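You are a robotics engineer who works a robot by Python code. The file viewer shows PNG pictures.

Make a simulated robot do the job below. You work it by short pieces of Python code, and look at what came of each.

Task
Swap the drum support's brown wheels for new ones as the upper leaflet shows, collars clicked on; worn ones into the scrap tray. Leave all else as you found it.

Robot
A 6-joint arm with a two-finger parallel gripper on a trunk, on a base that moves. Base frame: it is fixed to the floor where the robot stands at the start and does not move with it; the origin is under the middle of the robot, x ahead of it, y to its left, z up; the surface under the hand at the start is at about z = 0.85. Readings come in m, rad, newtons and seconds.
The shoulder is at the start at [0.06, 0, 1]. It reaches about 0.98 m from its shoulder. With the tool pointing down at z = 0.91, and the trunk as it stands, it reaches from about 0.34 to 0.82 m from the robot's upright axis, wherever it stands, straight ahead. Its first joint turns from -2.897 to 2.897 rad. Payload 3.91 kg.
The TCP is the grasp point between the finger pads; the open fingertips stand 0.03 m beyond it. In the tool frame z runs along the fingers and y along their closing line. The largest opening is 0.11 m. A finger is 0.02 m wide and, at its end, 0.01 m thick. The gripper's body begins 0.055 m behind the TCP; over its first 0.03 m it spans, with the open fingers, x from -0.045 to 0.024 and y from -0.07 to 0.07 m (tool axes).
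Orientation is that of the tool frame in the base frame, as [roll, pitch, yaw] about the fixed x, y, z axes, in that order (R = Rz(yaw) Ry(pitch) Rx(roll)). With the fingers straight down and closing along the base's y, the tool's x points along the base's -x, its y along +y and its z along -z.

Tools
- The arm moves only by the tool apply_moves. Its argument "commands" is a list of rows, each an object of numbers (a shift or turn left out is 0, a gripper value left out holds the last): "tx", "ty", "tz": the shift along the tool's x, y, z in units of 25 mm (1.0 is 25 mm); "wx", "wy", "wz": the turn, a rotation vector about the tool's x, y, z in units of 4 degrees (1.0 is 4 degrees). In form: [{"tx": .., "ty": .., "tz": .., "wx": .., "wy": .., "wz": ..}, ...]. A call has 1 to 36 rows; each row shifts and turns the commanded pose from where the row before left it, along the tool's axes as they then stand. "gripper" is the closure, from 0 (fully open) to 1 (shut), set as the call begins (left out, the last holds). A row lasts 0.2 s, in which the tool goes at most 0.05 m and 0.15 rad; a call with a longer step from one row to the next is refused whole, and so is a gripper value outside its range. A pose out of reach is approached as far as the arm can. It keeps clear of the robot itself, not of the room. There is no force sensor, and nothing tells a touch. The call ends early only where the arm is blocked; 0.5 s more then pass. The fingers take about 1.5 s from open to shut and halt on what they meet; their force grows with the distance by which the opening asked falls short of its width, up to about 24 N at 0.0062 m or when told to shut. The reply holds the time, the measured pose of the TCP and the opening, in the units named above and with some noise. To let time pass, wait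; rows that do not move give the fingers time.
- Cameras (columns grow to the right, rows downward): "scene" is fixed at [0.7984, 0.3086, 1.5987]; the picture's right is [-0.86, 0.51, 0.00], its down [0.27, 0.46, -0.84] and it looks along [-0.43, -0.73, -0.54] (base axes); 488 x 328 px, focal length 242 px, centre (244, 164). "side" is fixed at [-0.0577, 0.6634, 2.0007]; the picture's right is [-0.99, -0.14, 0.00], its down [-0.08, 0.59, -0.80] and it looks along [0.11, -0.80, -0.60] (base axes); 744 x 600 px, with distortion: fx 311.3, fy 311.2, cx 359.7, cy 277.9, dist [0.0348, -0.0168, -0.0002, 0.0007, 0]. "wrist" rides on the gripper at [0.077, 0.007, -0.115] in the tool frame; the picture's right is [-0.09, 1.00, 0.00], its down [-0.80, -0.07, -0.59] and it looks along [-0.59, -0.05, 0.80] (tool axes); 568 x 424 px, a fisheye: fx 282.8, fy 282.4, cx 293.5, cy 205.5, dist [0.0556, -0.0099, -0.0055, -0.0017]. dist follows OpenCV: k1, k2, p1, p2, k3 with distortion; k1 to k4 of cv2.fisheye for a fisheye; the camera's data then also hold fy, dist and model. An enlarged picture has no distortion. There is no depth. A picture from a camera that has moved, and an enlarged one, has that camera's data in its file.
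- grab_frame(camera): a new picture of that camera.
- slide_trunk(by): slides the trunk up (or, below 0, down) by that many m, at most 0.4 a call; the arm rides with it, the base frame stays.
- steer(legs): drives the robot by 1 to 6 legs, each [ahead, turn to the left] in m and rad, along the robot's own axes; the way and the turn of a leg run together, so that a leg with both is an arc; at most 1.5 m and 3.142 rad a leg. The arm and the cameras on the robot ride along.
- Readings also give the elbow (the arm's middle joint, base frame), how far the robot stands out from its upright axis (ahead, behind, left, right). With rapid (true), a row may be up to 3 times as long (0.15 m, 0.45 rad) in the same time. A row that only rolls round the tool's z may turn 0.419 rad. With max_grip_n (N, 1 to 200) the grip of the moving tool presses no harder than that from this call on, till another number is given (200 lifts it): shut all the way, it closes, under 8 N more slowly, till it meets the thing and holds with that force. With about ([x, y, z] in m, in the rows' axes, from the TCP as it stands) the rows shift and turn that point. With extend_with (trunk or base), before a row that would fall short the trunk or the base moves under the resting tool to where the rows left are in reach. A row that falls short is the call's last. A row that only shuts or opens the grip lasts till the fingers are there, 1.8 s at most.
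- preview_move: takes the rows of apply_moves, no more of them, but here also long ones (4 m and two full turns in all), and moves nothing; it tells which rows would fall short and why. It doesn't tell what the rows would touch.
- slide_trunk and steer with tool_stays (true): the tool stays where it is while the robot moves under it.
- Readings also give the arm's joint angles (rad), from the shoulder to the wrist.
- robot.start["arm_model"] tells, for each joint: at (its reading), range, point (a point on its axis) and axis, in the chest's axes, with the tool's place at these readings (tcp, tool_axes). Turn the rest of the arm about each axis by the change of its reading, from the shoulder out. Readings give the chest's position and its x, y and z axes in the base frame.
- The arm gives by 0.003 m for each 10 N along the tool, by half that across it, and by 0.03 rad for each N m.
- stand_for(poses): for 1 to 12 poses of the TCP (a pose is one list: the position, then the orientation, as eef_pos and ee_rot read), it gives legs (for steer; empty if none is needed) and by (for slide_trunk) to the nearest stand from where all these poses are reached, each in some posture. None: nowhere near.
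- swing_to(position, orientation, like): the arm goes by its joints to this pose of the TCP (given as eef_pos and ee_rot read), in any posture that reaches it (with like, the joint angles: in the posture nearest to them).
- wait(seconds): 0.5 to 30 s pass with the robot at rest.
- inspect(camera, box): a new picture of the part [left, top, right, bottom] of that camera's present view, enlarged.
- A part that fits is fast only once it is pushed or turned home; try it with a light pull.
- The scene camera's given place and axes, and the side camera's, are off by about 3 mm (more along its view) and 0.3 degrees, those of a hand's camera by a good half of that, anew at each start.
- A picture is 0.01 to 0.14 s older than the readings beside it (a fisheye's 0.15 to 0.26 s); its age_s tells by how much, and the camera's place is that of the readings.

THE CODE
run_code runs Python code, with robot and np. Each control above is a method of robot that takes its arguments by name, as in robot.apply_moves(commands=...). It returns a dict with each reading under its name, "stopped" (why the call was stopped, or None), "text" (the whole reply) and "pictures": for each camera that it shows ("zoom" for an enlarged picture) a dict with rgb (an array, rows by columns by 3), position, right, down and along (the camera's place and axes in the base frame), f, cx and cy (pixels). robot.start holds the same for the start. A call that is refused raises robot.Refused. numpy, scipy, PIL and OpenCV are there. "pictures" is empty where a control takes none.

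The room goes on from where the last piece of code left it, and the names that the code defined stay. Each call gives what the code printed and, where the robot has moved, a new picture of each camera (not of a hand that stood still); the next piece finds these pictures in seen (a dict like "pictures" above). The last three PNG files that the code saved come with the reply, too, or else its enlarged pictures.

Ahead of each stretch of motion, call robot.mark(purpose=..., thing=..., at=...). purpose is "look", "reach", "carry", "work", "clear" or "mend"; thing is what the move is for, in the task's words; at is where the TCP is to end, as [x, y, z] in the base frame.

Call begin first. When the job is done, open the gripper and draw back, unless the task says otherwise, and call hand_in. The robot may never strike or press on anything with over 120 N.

Request:
begin()

```text
The code runs in /workdir/runs/start0.
time_s: 0.0
eef_pos: [0.3804, -0.1993, 1.0795]
ee_rot: [-3.139, 0.0, -3.141]
gripper_width: 0.1099
joint angles: [0.557, -0.035, 0.0, 2.026, -0.003, 1.15, -0.555]
elbow: [0.0767, -0.0142, 1.3999]
trunk travel left (down, up): [-0.425, 0.185]
robot x, y, heading: [0.0022, -0.0024, 0.005]
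stands out: [0.435, 0.26, 0.263, 0.27]
chest position: [-0.0007, -0.0, 0.9987]
chest axes: [[1.0, 0.0, 0.0], [0.0, 1.0, 0.0], [0.0, 0.0, 1.0]]
at 0 s; pictures: scene, wrist, side
```

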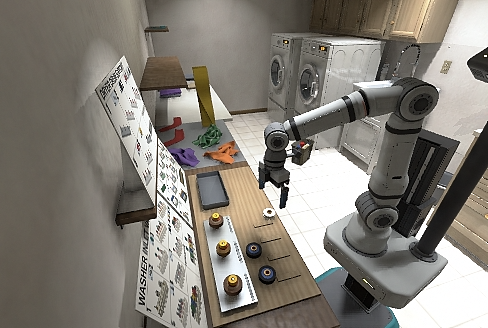

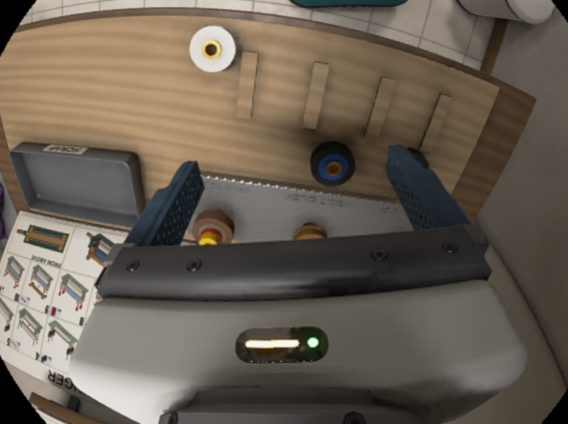

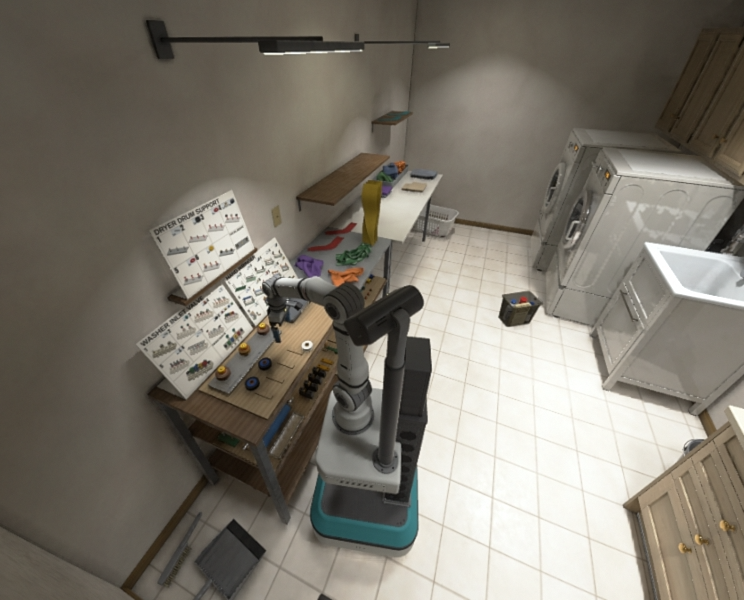

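```python
from PIL import Image
def save(p,name,scale=1):
    im=Image.fromarray(p['rgb'])
    if scale!=1: im=im.resize((im.width*scale,im.height*scale),Image.LANCZOS)
    im.save(name)
r=robot.inspect(camera='side',box=[140,180,265,305]); print(r['text']); Z1=r['pictures']['zoom']; print(Z1['rgb'].shape)
save(Z1,'z1.png')
r=robot.inspect(camera='scene',box=[180,160,320,320]); Z2=r['pictures']['zoom']; save(Z2,'z2.png')
r=robot.inspect(camera='side',box=[190,290,330,420]); Z3=r['pictures']['zoom']; save(Z3,'z3.png')
print(robot.start.keys()); print(robot.start['arm_model'])
```

```text
4.85 times; it has an f, cx and cy of its own
(603, 744, 3)
dict_keys(['stopped', 'text', 'time_s', 'eef_pos', 'ee_rot', 'gripper_width', 'joint angles', 'elbow', 'trunk travel left (down, up)', 'robot x, y, heading', 'stands out', 'chest position', 'chest axes', 'pictures', 'arm_model'])
{'at': [0.55624, -0.03473, 0.0, 2.02545, -0.00297, 1.14982, -0.55432], 'range': [[-2.86234, 2.86234], [-1.46608, 2.05949], [0.0, 0.0], [0.03491, 2.56563], [-2.86234, 2.86234], [-2.00713, 2.00713], [-3.00197, 3.00197]], 'point': [[0.06, 0.0, -0.1598], [0.06, 0.0, 0.0002], [0.0564, 0.0022, 0.1201], [0.0802, -0.0126, 0.4012], [0.1851, -0.0778, 0.3875], [0.3802, -0.1991, 0.2849], [0.3802, -0.1993, 0.2149]], 'axis': [[0.0, 0.0, -1.0], [0.528, 0.8492, 0.0], [0.0, 0.0, 0.0], [0.528, 0.8492, 0.0], [0.7754, -0.4821, -0.4077], [0.527, 0.8499, -0.0027], [-0.0005, -0.0028, -1.0]], 'slides': [False, False, False, False, False, False, False], 'tcp': [0.3801, -0.1997, 0.0799], 'tool_axes': [[-1.0, 0.0007, 0.0005], [0.0007, 1.0, -0.0028], [-0.0005, -0.0028, -1.0]]}
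at 0 s; pictures: z1.png, z2.png, z3.png
```

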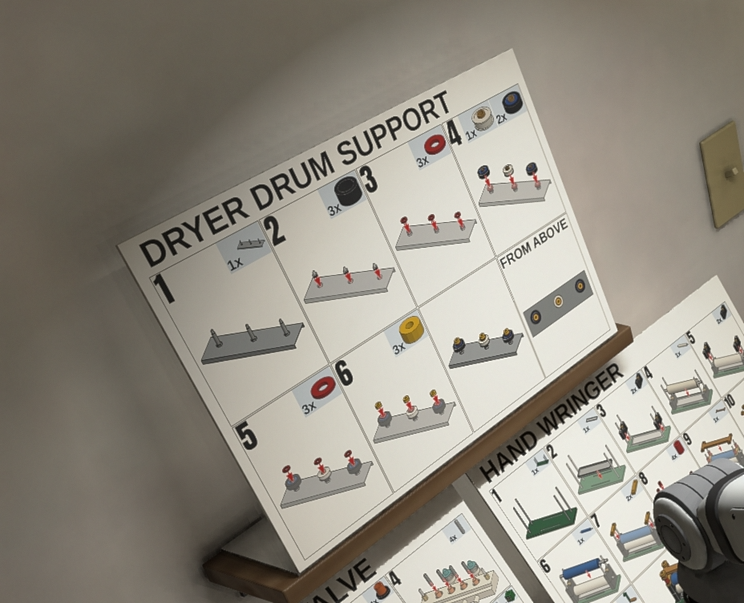

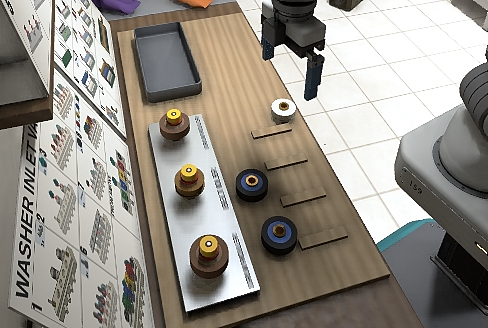

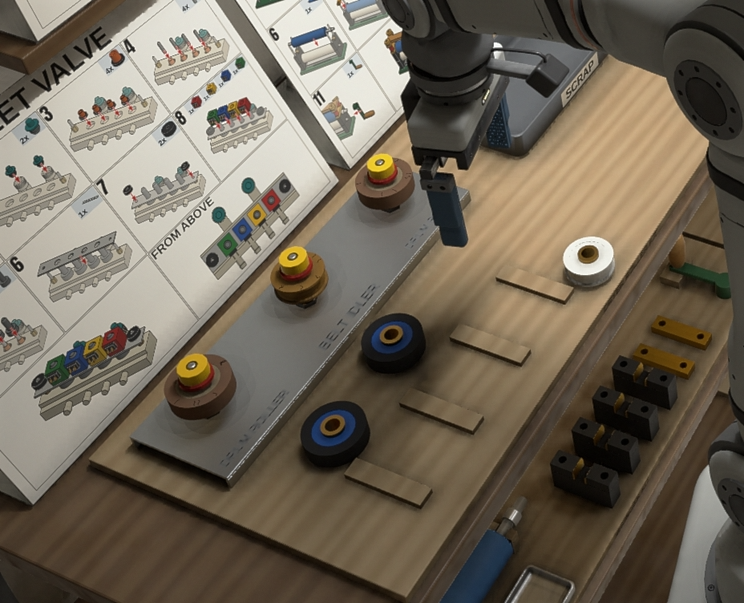

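```python
r=robot.inspect(camera='side',box=[195,190,250,240]); save(r['pictures']['zoom'],'z1.png'); print(r['text'])
r=robot.inspect(camera='side',box=[160,215,215,285]); save(r['pictures']['zoom'],'z2.png'); print(r['text'])
r=robot.inspect(camera='side',box=[195,225,250,275]); save(r['pictures']['zoom'],'z3.png'); print(r['text'])
```

```text
12.12 times; it has an f, cx and cy of its own
8.67 times; it has an f, cx and cy of its own
12.10 times; it has an f, cx and cy of its own
at 0 s; pictures: z1.png, z2.png, z3.png
```

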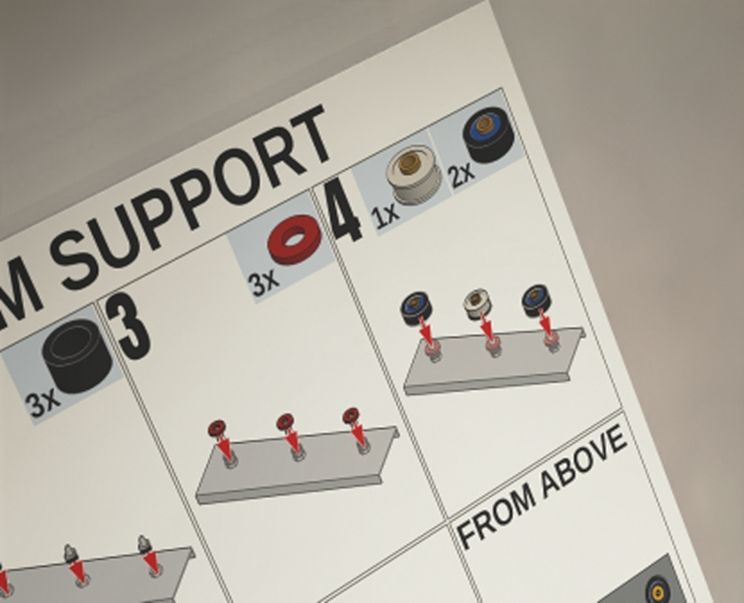

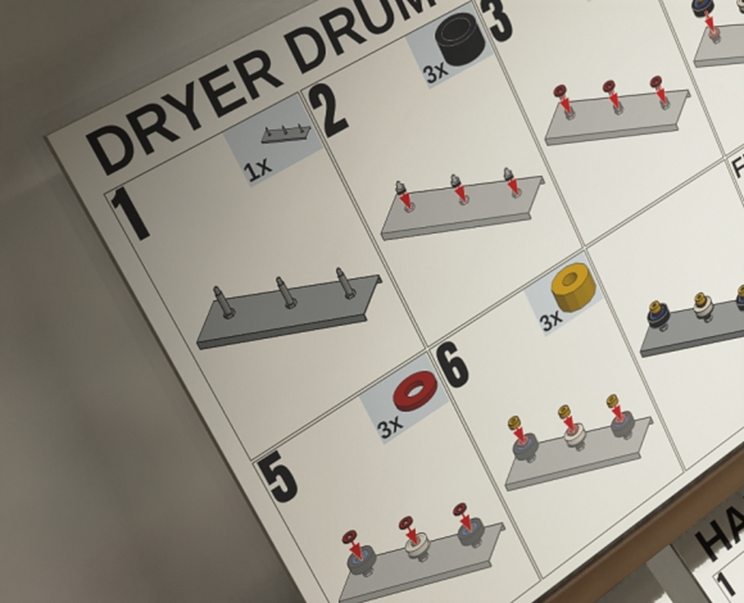

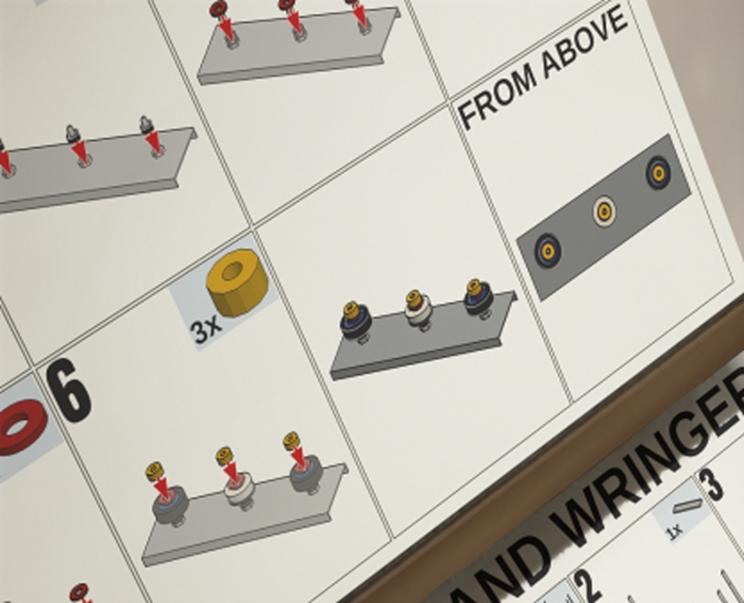

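```python
r=robot.inspect(camera='side',box=[205,355,245,390]); A=r['pictures']['zoom']; save(A,'z1.png'); print(r['text'])
r=robot.inspect(camera='side',box=[228,330,268,365]); B=r['pictures']['zoom'];save(B,'z2.png'); print(r['text'])
r=robot.inspect(camera='side',box=[245,310,285,345]); C=r['pictures']['zoom'];save(C,'z3.png'); print(r['text'])
print({k:v for k,v in A.items() if k!='rgb'})
print({k:v for k,v in robot.start['pictures']['side'].items() if k!='rgb'})
print({k:v for k,v in robot.start['pictures']['wrist'].items() if k!='rgb'})
print({k:v for k,v in robot.start['pictures']['scene'].items() if k!='rgb'})
```

```text
14.46 times; it has an f, cx and cy of its own
14.46 times; it has an f, cx and cy of its own
14.46 times; it has an f, cx and cy of its own
{'position': array([-0.0577,  0.6634,  2.0007]), 'right': array([-0.9908, -0.1357,  0.    ]), 'down': array([-0.0809,  0.5907, -0.8029]), 'along': array([ 0.1089, -0.7954, -0.5962]), 'f': 4502.8, 'cx': 2306.3, 'cy': -1057.1, 'age_s': 0.034}
{'position': array([-0.0577,  0.6634,  2.0007]), 'right': array([-0.9908, -0.1357,  0.    ]), 'down': array([-0.0809,  0.5907, -0.8029]), 'along': array([ 0.1089, -0.7954, -0.5962]), 'f': 311.3, 'cx': 359.7, 'cy': 277.9, 'fy': 311.2, 'dist': array([ 0.0348, -0.0168, -0.0002,  0.0007,  0.    ]), 'model': 'radial', 'age_s': 0.034}
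{'position': array([ 0.3038, -0.1916,  1.1947]), 'right': array([ 0.0881,  0.9962, -0.0023]), 'down': array([ 0.8009, -0.0695,  0.5947]), 'along': array([ 0.5923, -0.0542, -0.8039]), 'f': 282.8, 'cx': 293.5, 'cy': 205.5, 'fy': 282.4, 'dist': array([ 0.0556, -0.0099, -0.0055, -0.0017]), 'model': 'fisheye', 'age_s': 0.22}
{'position': array([0.7984, 0.3086, 1.5987]), 'right': array([-0.8603,  0.5098,  0.    ]), 'down': array([ 0.2732,  0.4611, -0.8442]), 'along': array([-0.4304, -0.7263, -0.536 ]), 'f': 241.7, 'cx': 244.0, 'cy': 164.0, 'age_s': 0.024}
at 0 s; pictures: z1.png, z2.png, z3.png
```

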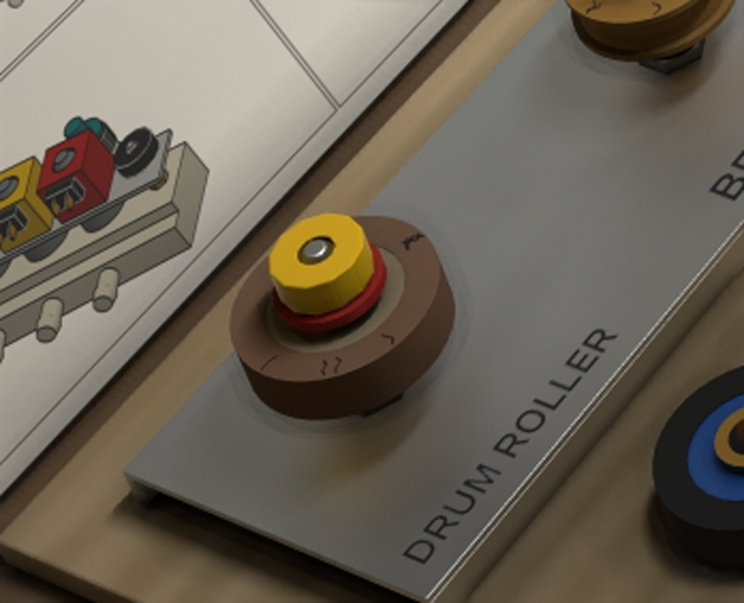

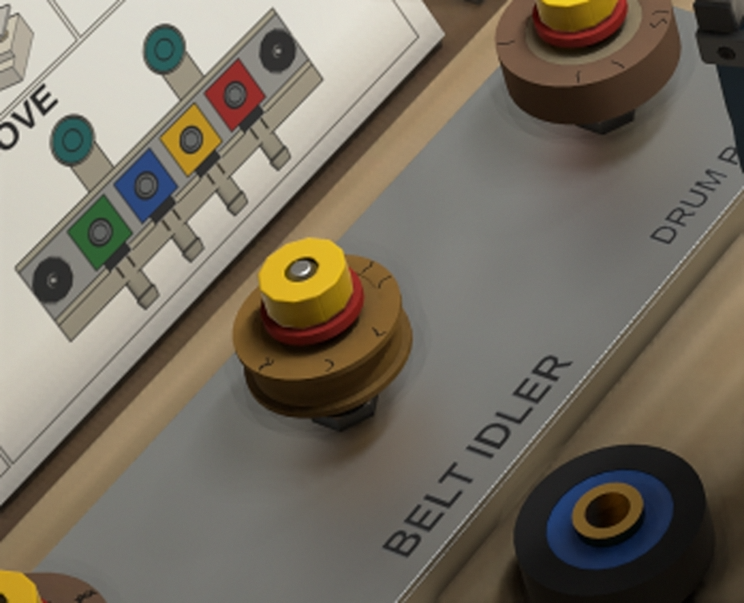

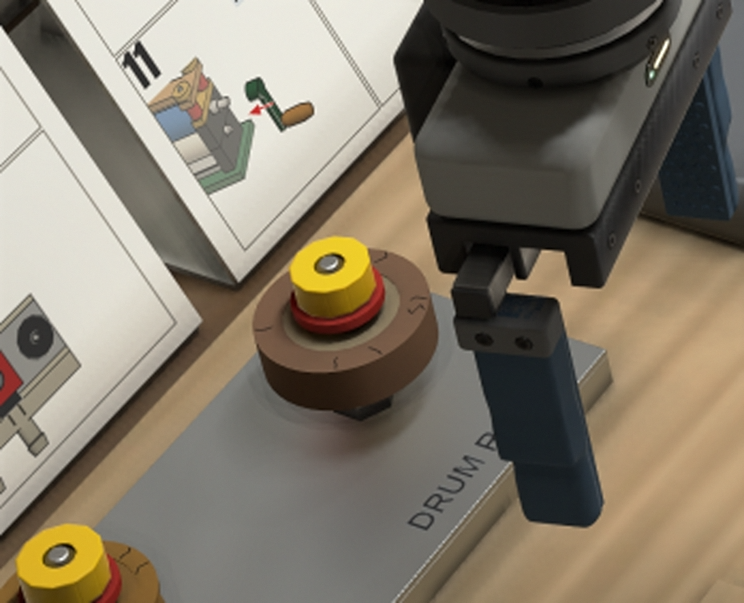

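```python
r=robot.inspect(camera='scene',box=[205,265,285,305]); A2=r['pictures']['zoom']; save(A2,'z1.png',2); print(r['text'])
r=robot.inspect(camera='scene',box=[200,225,280,275]); B2=r['pictures']['zoom'];save(B2,'z2.png',2); print(r['text'])
r=robot.inspect(camera='scene',box=[200,195,285,240]); C2=r['pictures']['zoom'];save(C2,'z3.png',2); print(r['text'])
```

```text
6.10 times; it has an f, cx and cy of its own
6.10 times; it has an f, cx and cy of its own
5.74 times; it has an f, cx and cy of its own
at 0 s; pictures: z1.png, z2.png, z3.png
```

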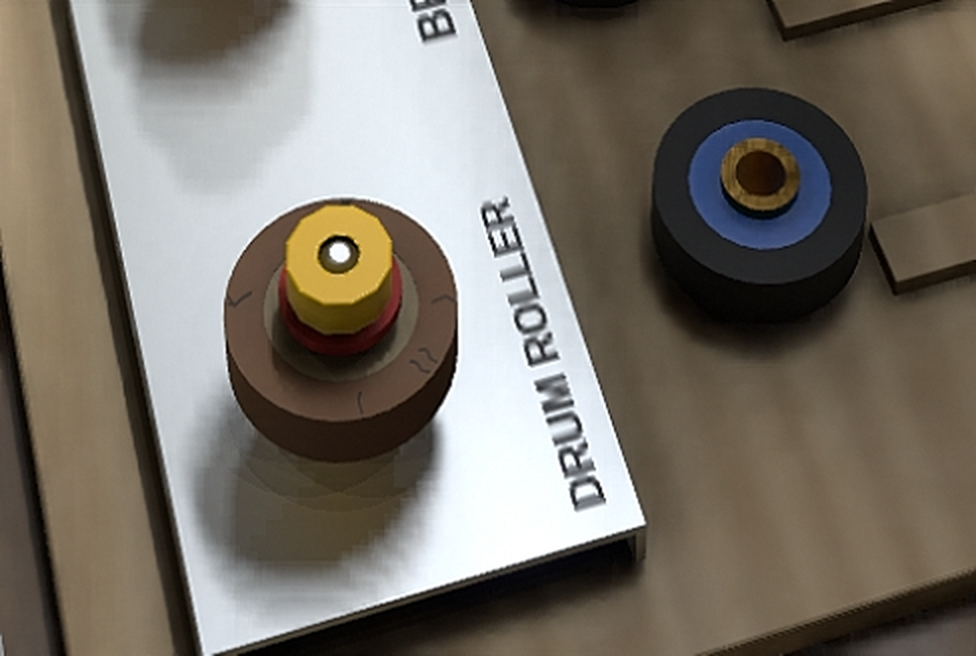

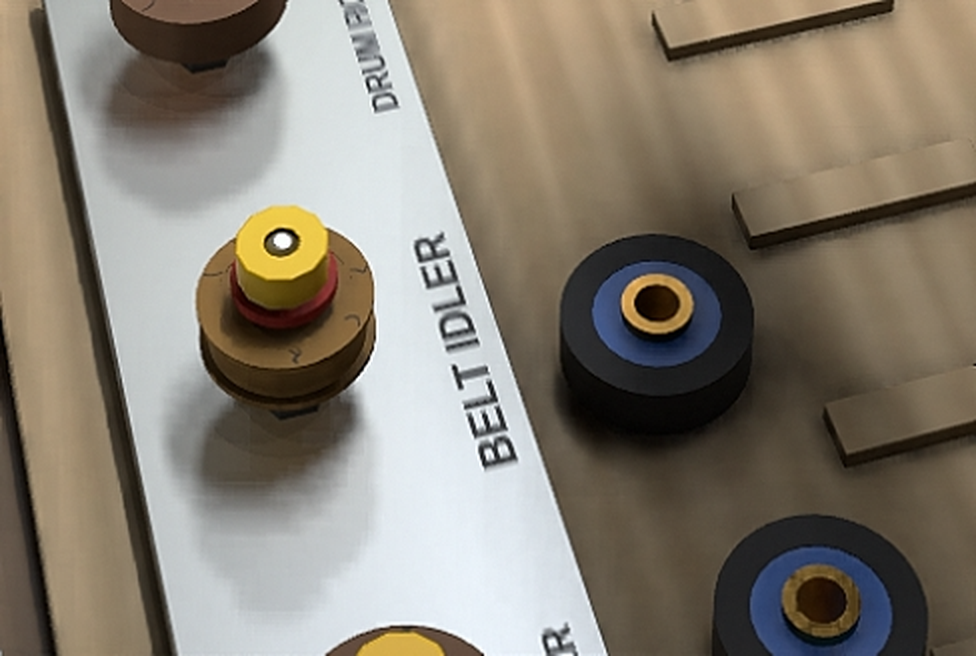

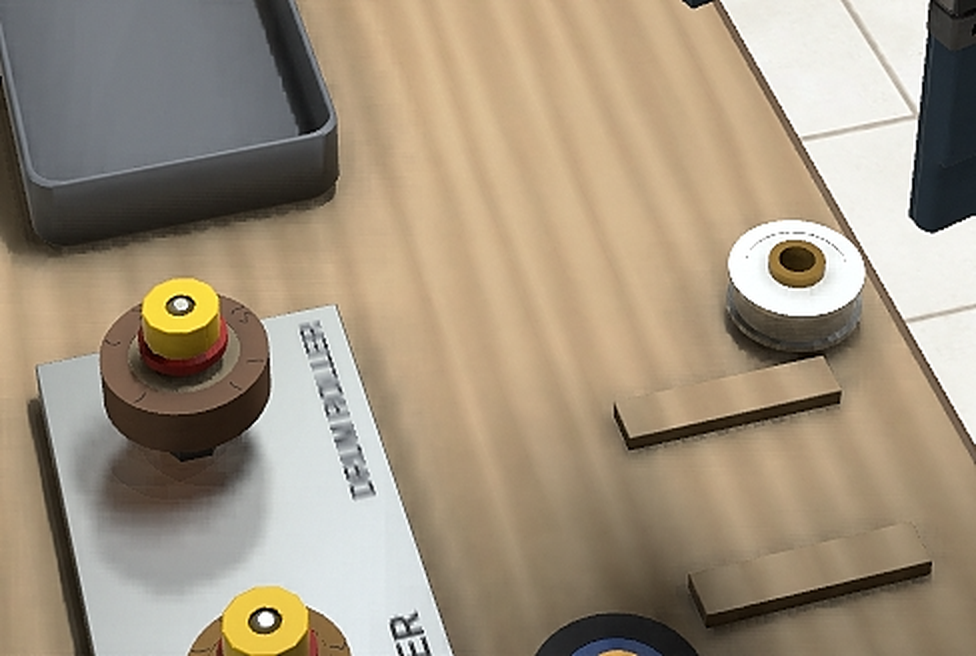

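```python
import cv2
from scipy.spatial.transform import Rotation as Rot
from scipy.optimize import least_squares
np.set_printoptions(precision=4,suppress=True,linewidth=150)
def camR(p): return np.array([p['right'],p['down'],p['along']],float)
def Kof(p): return np.array([[p['f'],0,p['cx']],[0,p.get('fy',p['f']),p['cy']],[0,0,1.]])
def ray(p,u,v):
    K=Kof(p); pt=np.array([[[u,v]]],float)
    m=p.get('model')
    if m=='fisheye': n=cv2.fisheye.undistortPoints(pt,K,np.array(p['dist'],float))[0,0]
    elif m=='radial': n=cv2.undistortPoints(pt,K,np.array(p['dist'],float))[0,0]
    else: n=np.array([(u-p['cx'])/p['f'],(v-p['cy'])/p.get('fy',p['f'])])
    d=camR(p).T@np.array([n[0],n[1],1.]); return np.array(p['position'],float),d/np.linalg.norm(d)
def proj(p,P):
    P=np.atleast_2d(np.array(P,float)); X=(P-np.array(p['position']))@camR(p).T; K=Kof(p); m=p.get('model')
    if m=='fisheye': return cv2.fisheye.projectPoints(X[:,None,:].copy(),np.zeros(3),np.zeros(3),K,np.array(p['dist'],float))[0][:,0]
    if m=='radial': return cv2.projectPoints(X,np.zeros(3),np.zeros(3),K,np.array(p['dist'],float))[0][:,0]
    return np.c_[K[0,0]*X[:,0]/X[:,2]+K[0,2],K[1,1]*X[:,1]/X[:,2]+K[1,2]]
def onz(p,u,v,z):
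    o,d=ray(p,u,v); return o+d*(z-o[2])/d[2]
def tri(obs):
    Am=np.zeros((3,3));b=np.zeros(3);rs=[]
    for p,u,v in obs:
        o,d=ray(p,u,v);M=np.eye(3)-np.outer(d,d);Am+=M;b+=M@o;rs.append((o,M))
    X=np.linalg.solve(Am,b); return X,[round(float(np.linalg.norm(M@(X-o))),4) for o,M in rs]
print('A top',tri([(A,316,249),(A2,339/2,253/2)]))
print('B top',tri([(B,301,269),(B2,282/2,241/2)]))
print('C top',tri([(C,328,263),(C2,180/2,305/2)]))
print('new mid',tri([(B,607,509),(B2,657/2,302/2)]))
print('new A',tri([(Z3,333,425),(A2,760/2,173/2)]))
print('new idler',tri([(Z3,588,253),(C2,797/2,259/2)]))
print('plate corner',tri([(A,427,598),(A2,645/2,524/2)]))
print('plate corner C',tri([(C,606,349),(C2,335/2,306/2)]))
print('slat top',tri([(Z3,497,280),(C2,614/2,402/2)]),tri([(Z3,497,280),(C2,628/2,439/2)]))
W0=robot.start['pictures']['wrist']
print(proj(W0,tri([(Z3,588,253),(C2,797/2,259/2)])[0]),proj(W0,tri([(B,607,509),(B2,657/2,302/2)])[0]))
```

```text
A top (array([ 0.6148, -0.0638,  0.9362]), [0.0025, 0.0025])
B top (array([ 0.581 , -0.1947,  0.9359]), [0.0023, 0.0023])
C top (array([ 0.5474, -0.326 ,  0.9354]), [0.0019, 0.0019])
new mid (array([ 0.4789, -0.1599,  0.8823]), [0.0025, 0.0025])
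new A (array([ 0.4926, -0.0575,  0.8813]), [0.0027, 0.0027])
new idler (array([ 0.3214, -0.2839,  0.8804]), [0.0024, 0.0024])
plate corner (array([ 0.5665, -0.0004,  0.8718]), [0.0027, 0.0027])
plate corner C (array([ 0.474 , -0.3597,  0.87  ]), [0.0017, 0.0017])
slat top (array([ 0.4104, -0.2628,  0.8623]), [0.0105, 0.0105]) (array([ 0.4107, -0.2581,  0.8573]), [0.0037, 0.0037])
[[209.4977  49.8755]] [[331.355  167.6462]]
at 0 s; pictures: none, as the robot has not moved
```

```python
r=robot.inspect(camera='wrist',box=[110,130,260,260]); WL=r['pictures']['zoom']; save(WL,'z1.png',2); print(r['text'])
r=robot.inspect(camera='wrist',box=[300,125,480,260]); WR=r['pictures']['zoom']; save(WR,'z2.png',2); print(r['text'])
r=robot.inspect(camera='wrist',box=[170,15,290,125]); WI=r['pictures']['zoom']; save(WI,'z3.png',2); print(r['text'])
for p in (WL,WR,WI): print({k:v for k,v in p.items() if k!='rgb'},p['rgb'].shape)
print(r.keys())
```

```text
3.15 times; it has an f, cx and cy of its own
2.67 times; it has an f, cx and cy of its own
3.72 times; it has an f, cx and cy of its own
{'position': array([ 0.3038, -0.1916,  1.1947]), 'right': array([ 0.0881,  0.9962, -0.0023]), 'down': array([ 0.8009, -0.0695,  0.5947]), 'along': array([ 0.5923, -0.0542, -0.8039]), 'f': 890.9, 'cx': 673.6, 'cy': 323.6, 'age_s': 0.22} (568, 568, 3)
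{'position': array([ 0.3038, -0.1916,  1.1947]), 'right': array([ 0.0881,  0.9962, -0.0023]), 'down': array([ 0.8009, -0.0695,  0.5947]), 'along': array([ 0.5923, -0.0542, -0.8039]), 'f': 755.0, 'cx': -17.4, 'cy': 326.0, 'age_s': 0.22} (568, 568, 3)
{'position': array([ 0.3038, -0.1916,  1.1947]), 'right': array([ 0.0881,  0.9962, -0.0023]), 'down': array([ 0.8009, -0.0695,  0.5947]), 'along': array([ 0.5923, -0.0542, -0.8039]), 'f': 1050.7, 'cx': 573.4, 'cy': 874.3, 'age_s': 0.22} (568, 568, 3)
dict_keys(['stopped', 'text', '3.72 times; it has an f, cx and cy of its own', 'pictures'])
at 0 s; pictures: z1.png, z2.png, z3.png
```

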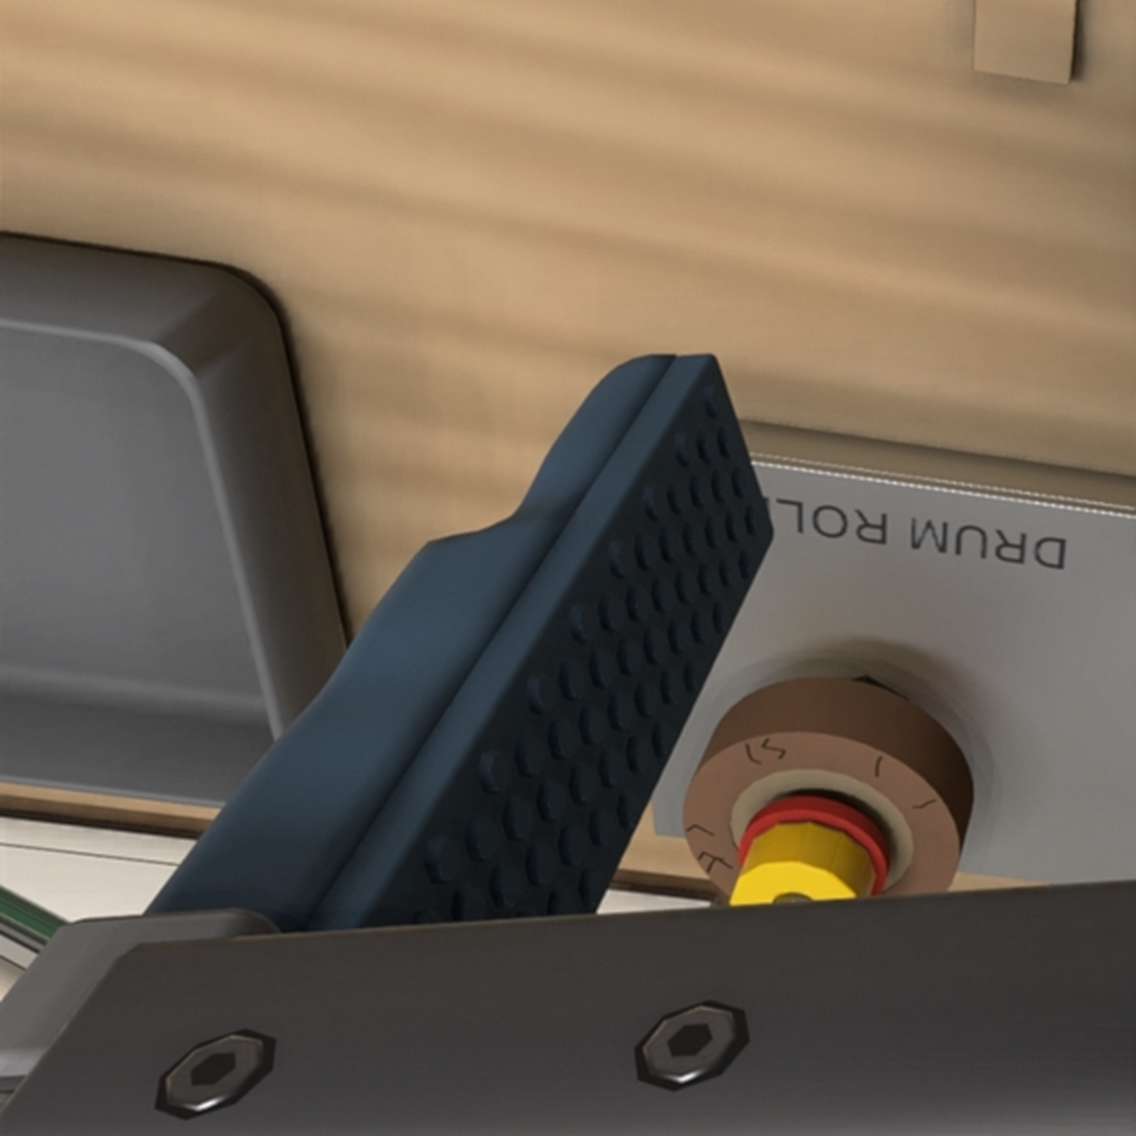

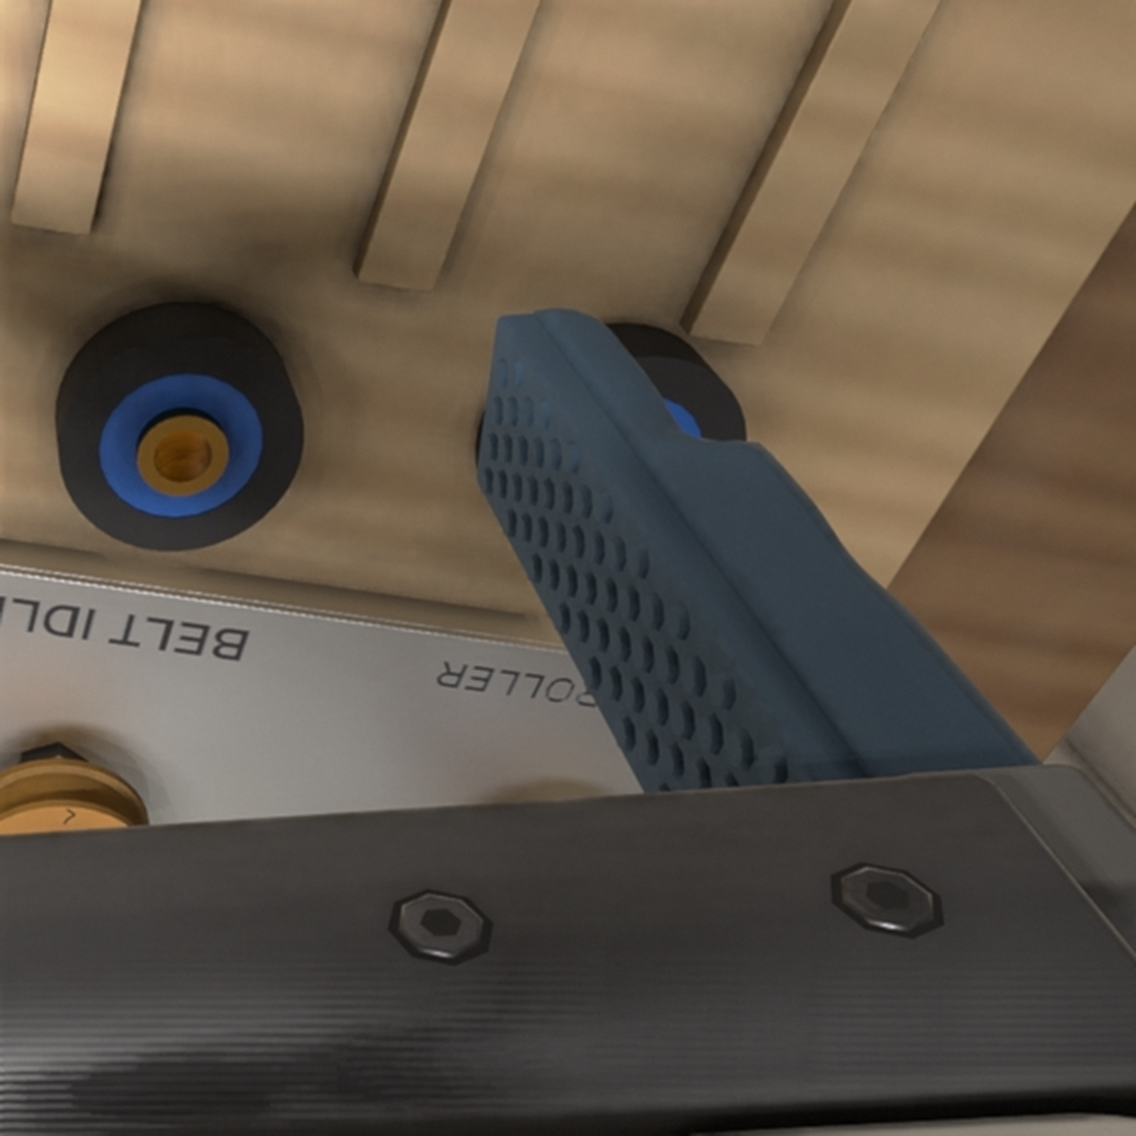

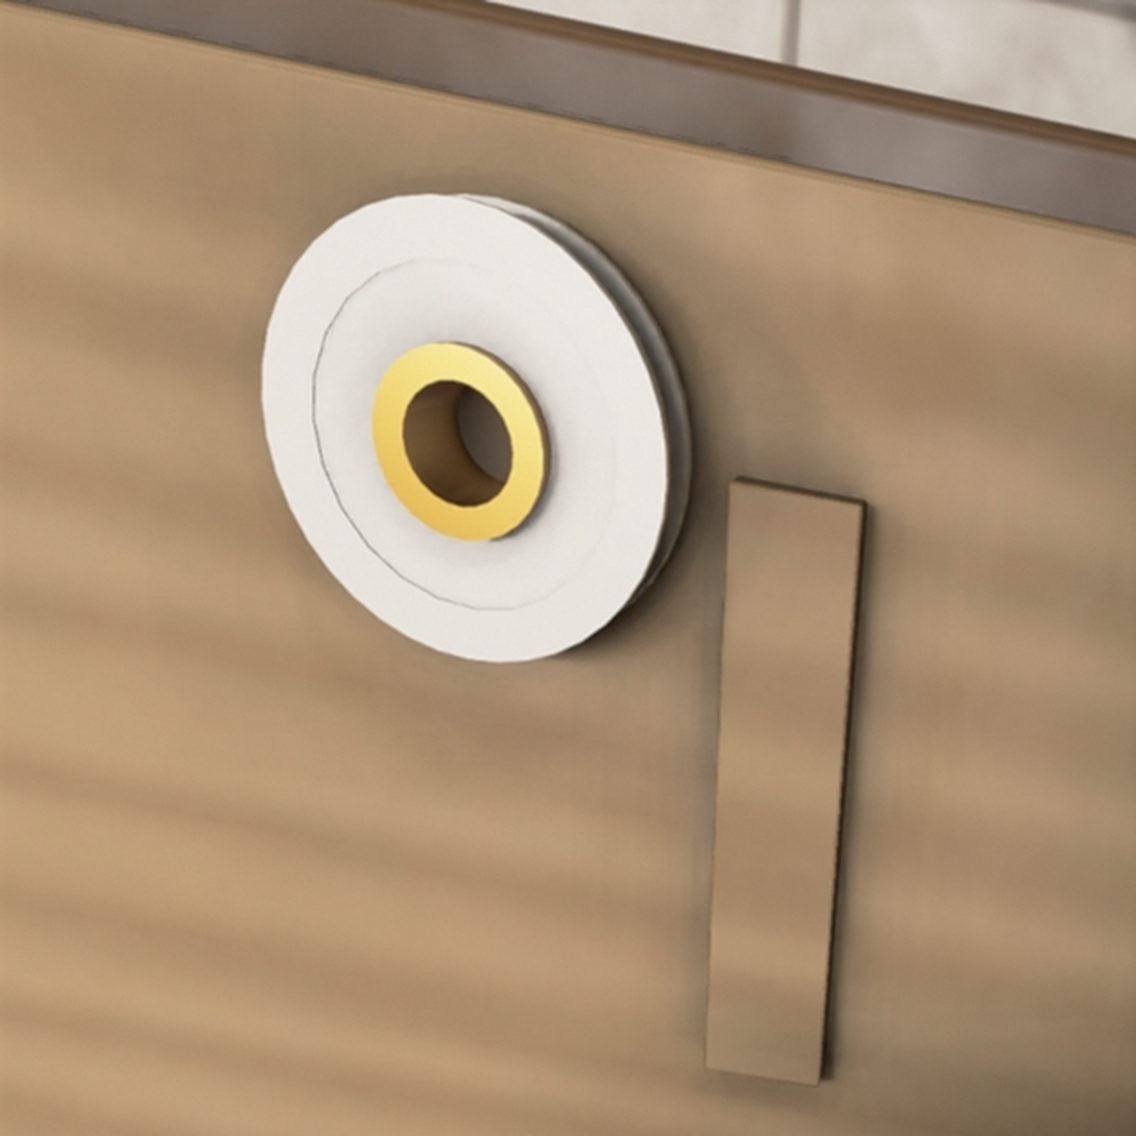

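```python
S=robot.start
def Rof(rpy): return Rot.from_euler('xyz',rpy).as_matrix()
p0=np.array(S['eef_pos']);R0=Rof(S['ee_rot'])
tips={n:p0+R0@np.array(v) for n,v in dict(Ln=[.01,-.055,.03],Lf=[-.01,-.055,.03],Rn=[.01,.055,.03],Rf=[-.01,.055,.03]).items()}
print(proj(WL,[tips['Ln'],tips['Lf']])*2,proj(WR,[tips['Rn'],tips['Rf']])*2)
def ony(p,u,v,y):
    o,d=ray(p,u,v); o=R0.T@(o-p0); d=R0.T@d; return o+d*(y-o[1])/d[1]
print(ony(WL,713/2,355/2,-.055),ony(WL,773/2,535/2,-.055),ony(WR,500/2,318/2,.055),ony(WR,478/2,478/2,.055))
print(R0.T@(np.array(WL['position'])-p0), R0.T@camR(WL).T)
r=robot.inspect(camera='scene',box=[245,165,305,215]); F2=r['pictures']['zoom']; 
r=robot.inspect(camera='side',box=[255,300,305,350]); F1=r['pictures']['zoom']; 
def draw(p,pts,name,scale=2,lines=(),crop=None):
    im=cv2.resize(p['rgb'],None,fx=scale,fy=scale,interpolation=cv2.INTER_CUBIC)
    if len(pts):
        for u,v in proj(p,pts): cv2.circle(im,(int(round((u+.5)*scale-.5)),int(round((v+.5)*scale-.5))),2,(0,255,0),-1)
    for L in lines:
        q=(proj(p,L)+.5)*scale-.5
        cv2.polylines(im,[np.round(q*16).astype(np.int32)],False,(0,255,0),1,cv2.LINE_AA,4)
    Image.fromarray(im).save(name)
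draw(F2,list(tips.values()),'z1.png',2);draw(F1,list(tips.values()),'z2.png',2)
```

```text
[[717.7309 328.3813]
 [779.6995 517.0033]] [[488.1711 294.3889]
 [466.9315 466.0658]]
[ 0.0088 -0.055   0.0272] [-0.0103 -0.055   0.0272] [0.0094 0.055  0.0255] [-0.0091  0.055   0.0259]
[ 0.0766  0.0074 -0.1152] [[-0.0887 -0.8009 -0.5923]
 [ 0.9962 -0.0715 -0.0525]
 [-0.0003 -0.5945  0.804 ]]
at 0 s; pictures: z1.png, z2.png
```

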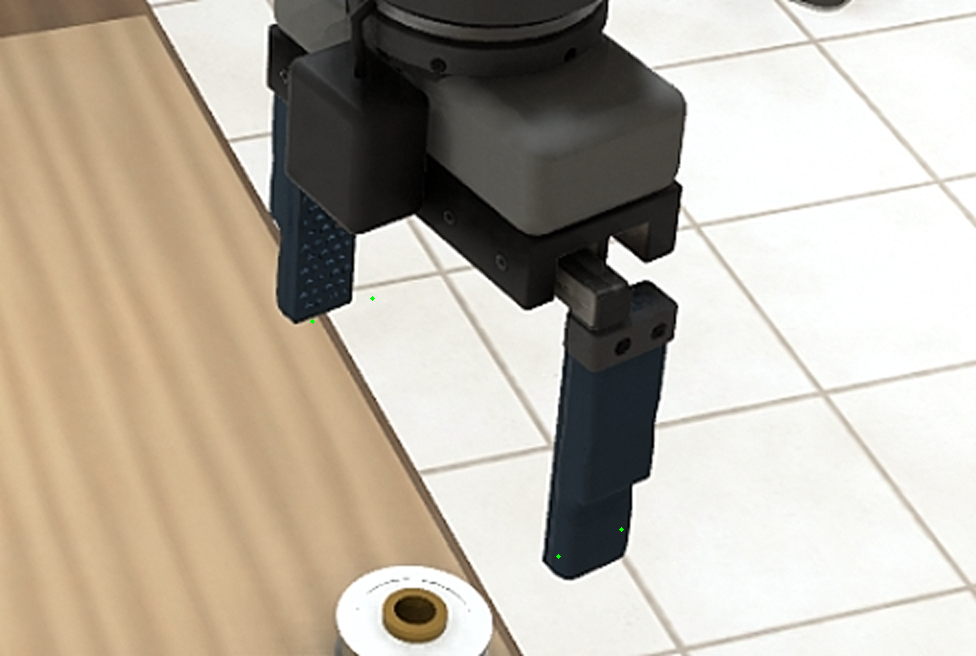

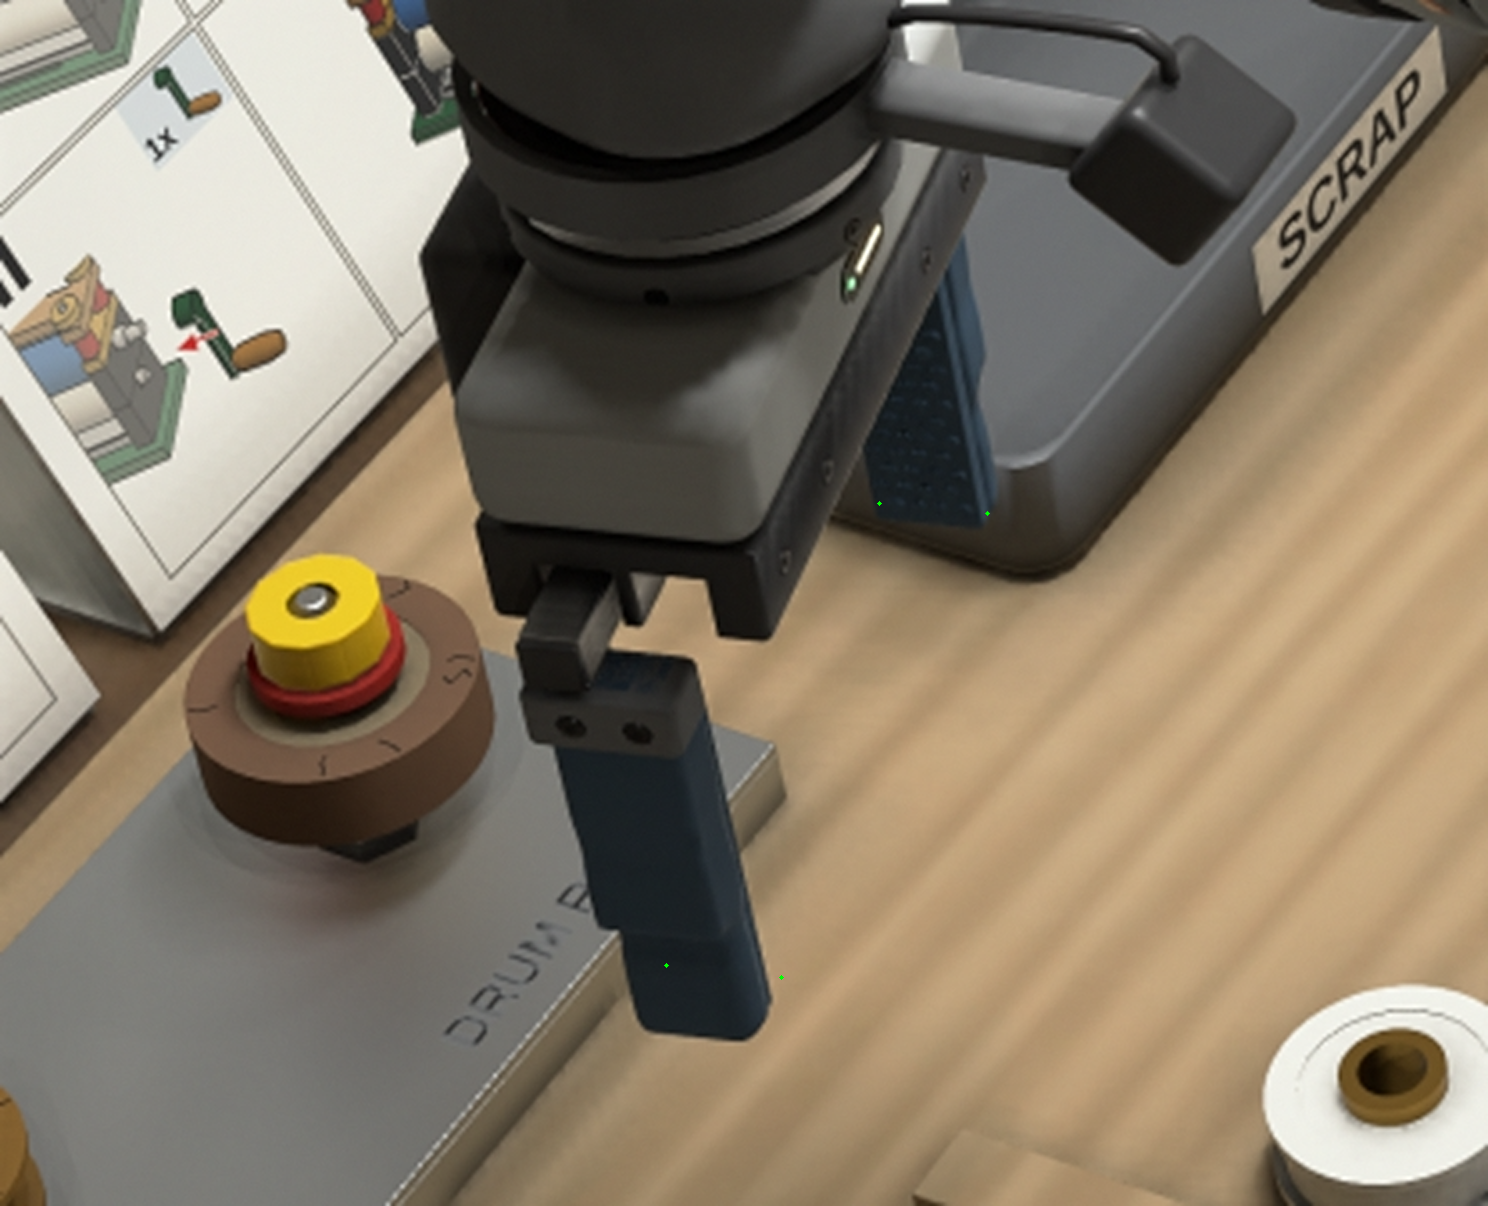

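```python
r=robot.inspect(camera='scene',box=[170,155,260,220]); T2=r['pictures']['zoom']; save(T2,'z1.png',2)
r=robot.inspect(camera='scene',box=[90,140,230,328]); L2=r['pictures']['zoom']; save(L2,'z2.png',3)
r=robot.inspect(camera='side',box=[130,230,320,410]); L1=r['pictures']['zoom']; save(L1,'z3.png',2)
```

```text
at 0 s; pictures: z1.png, z2.png, z3.png
```

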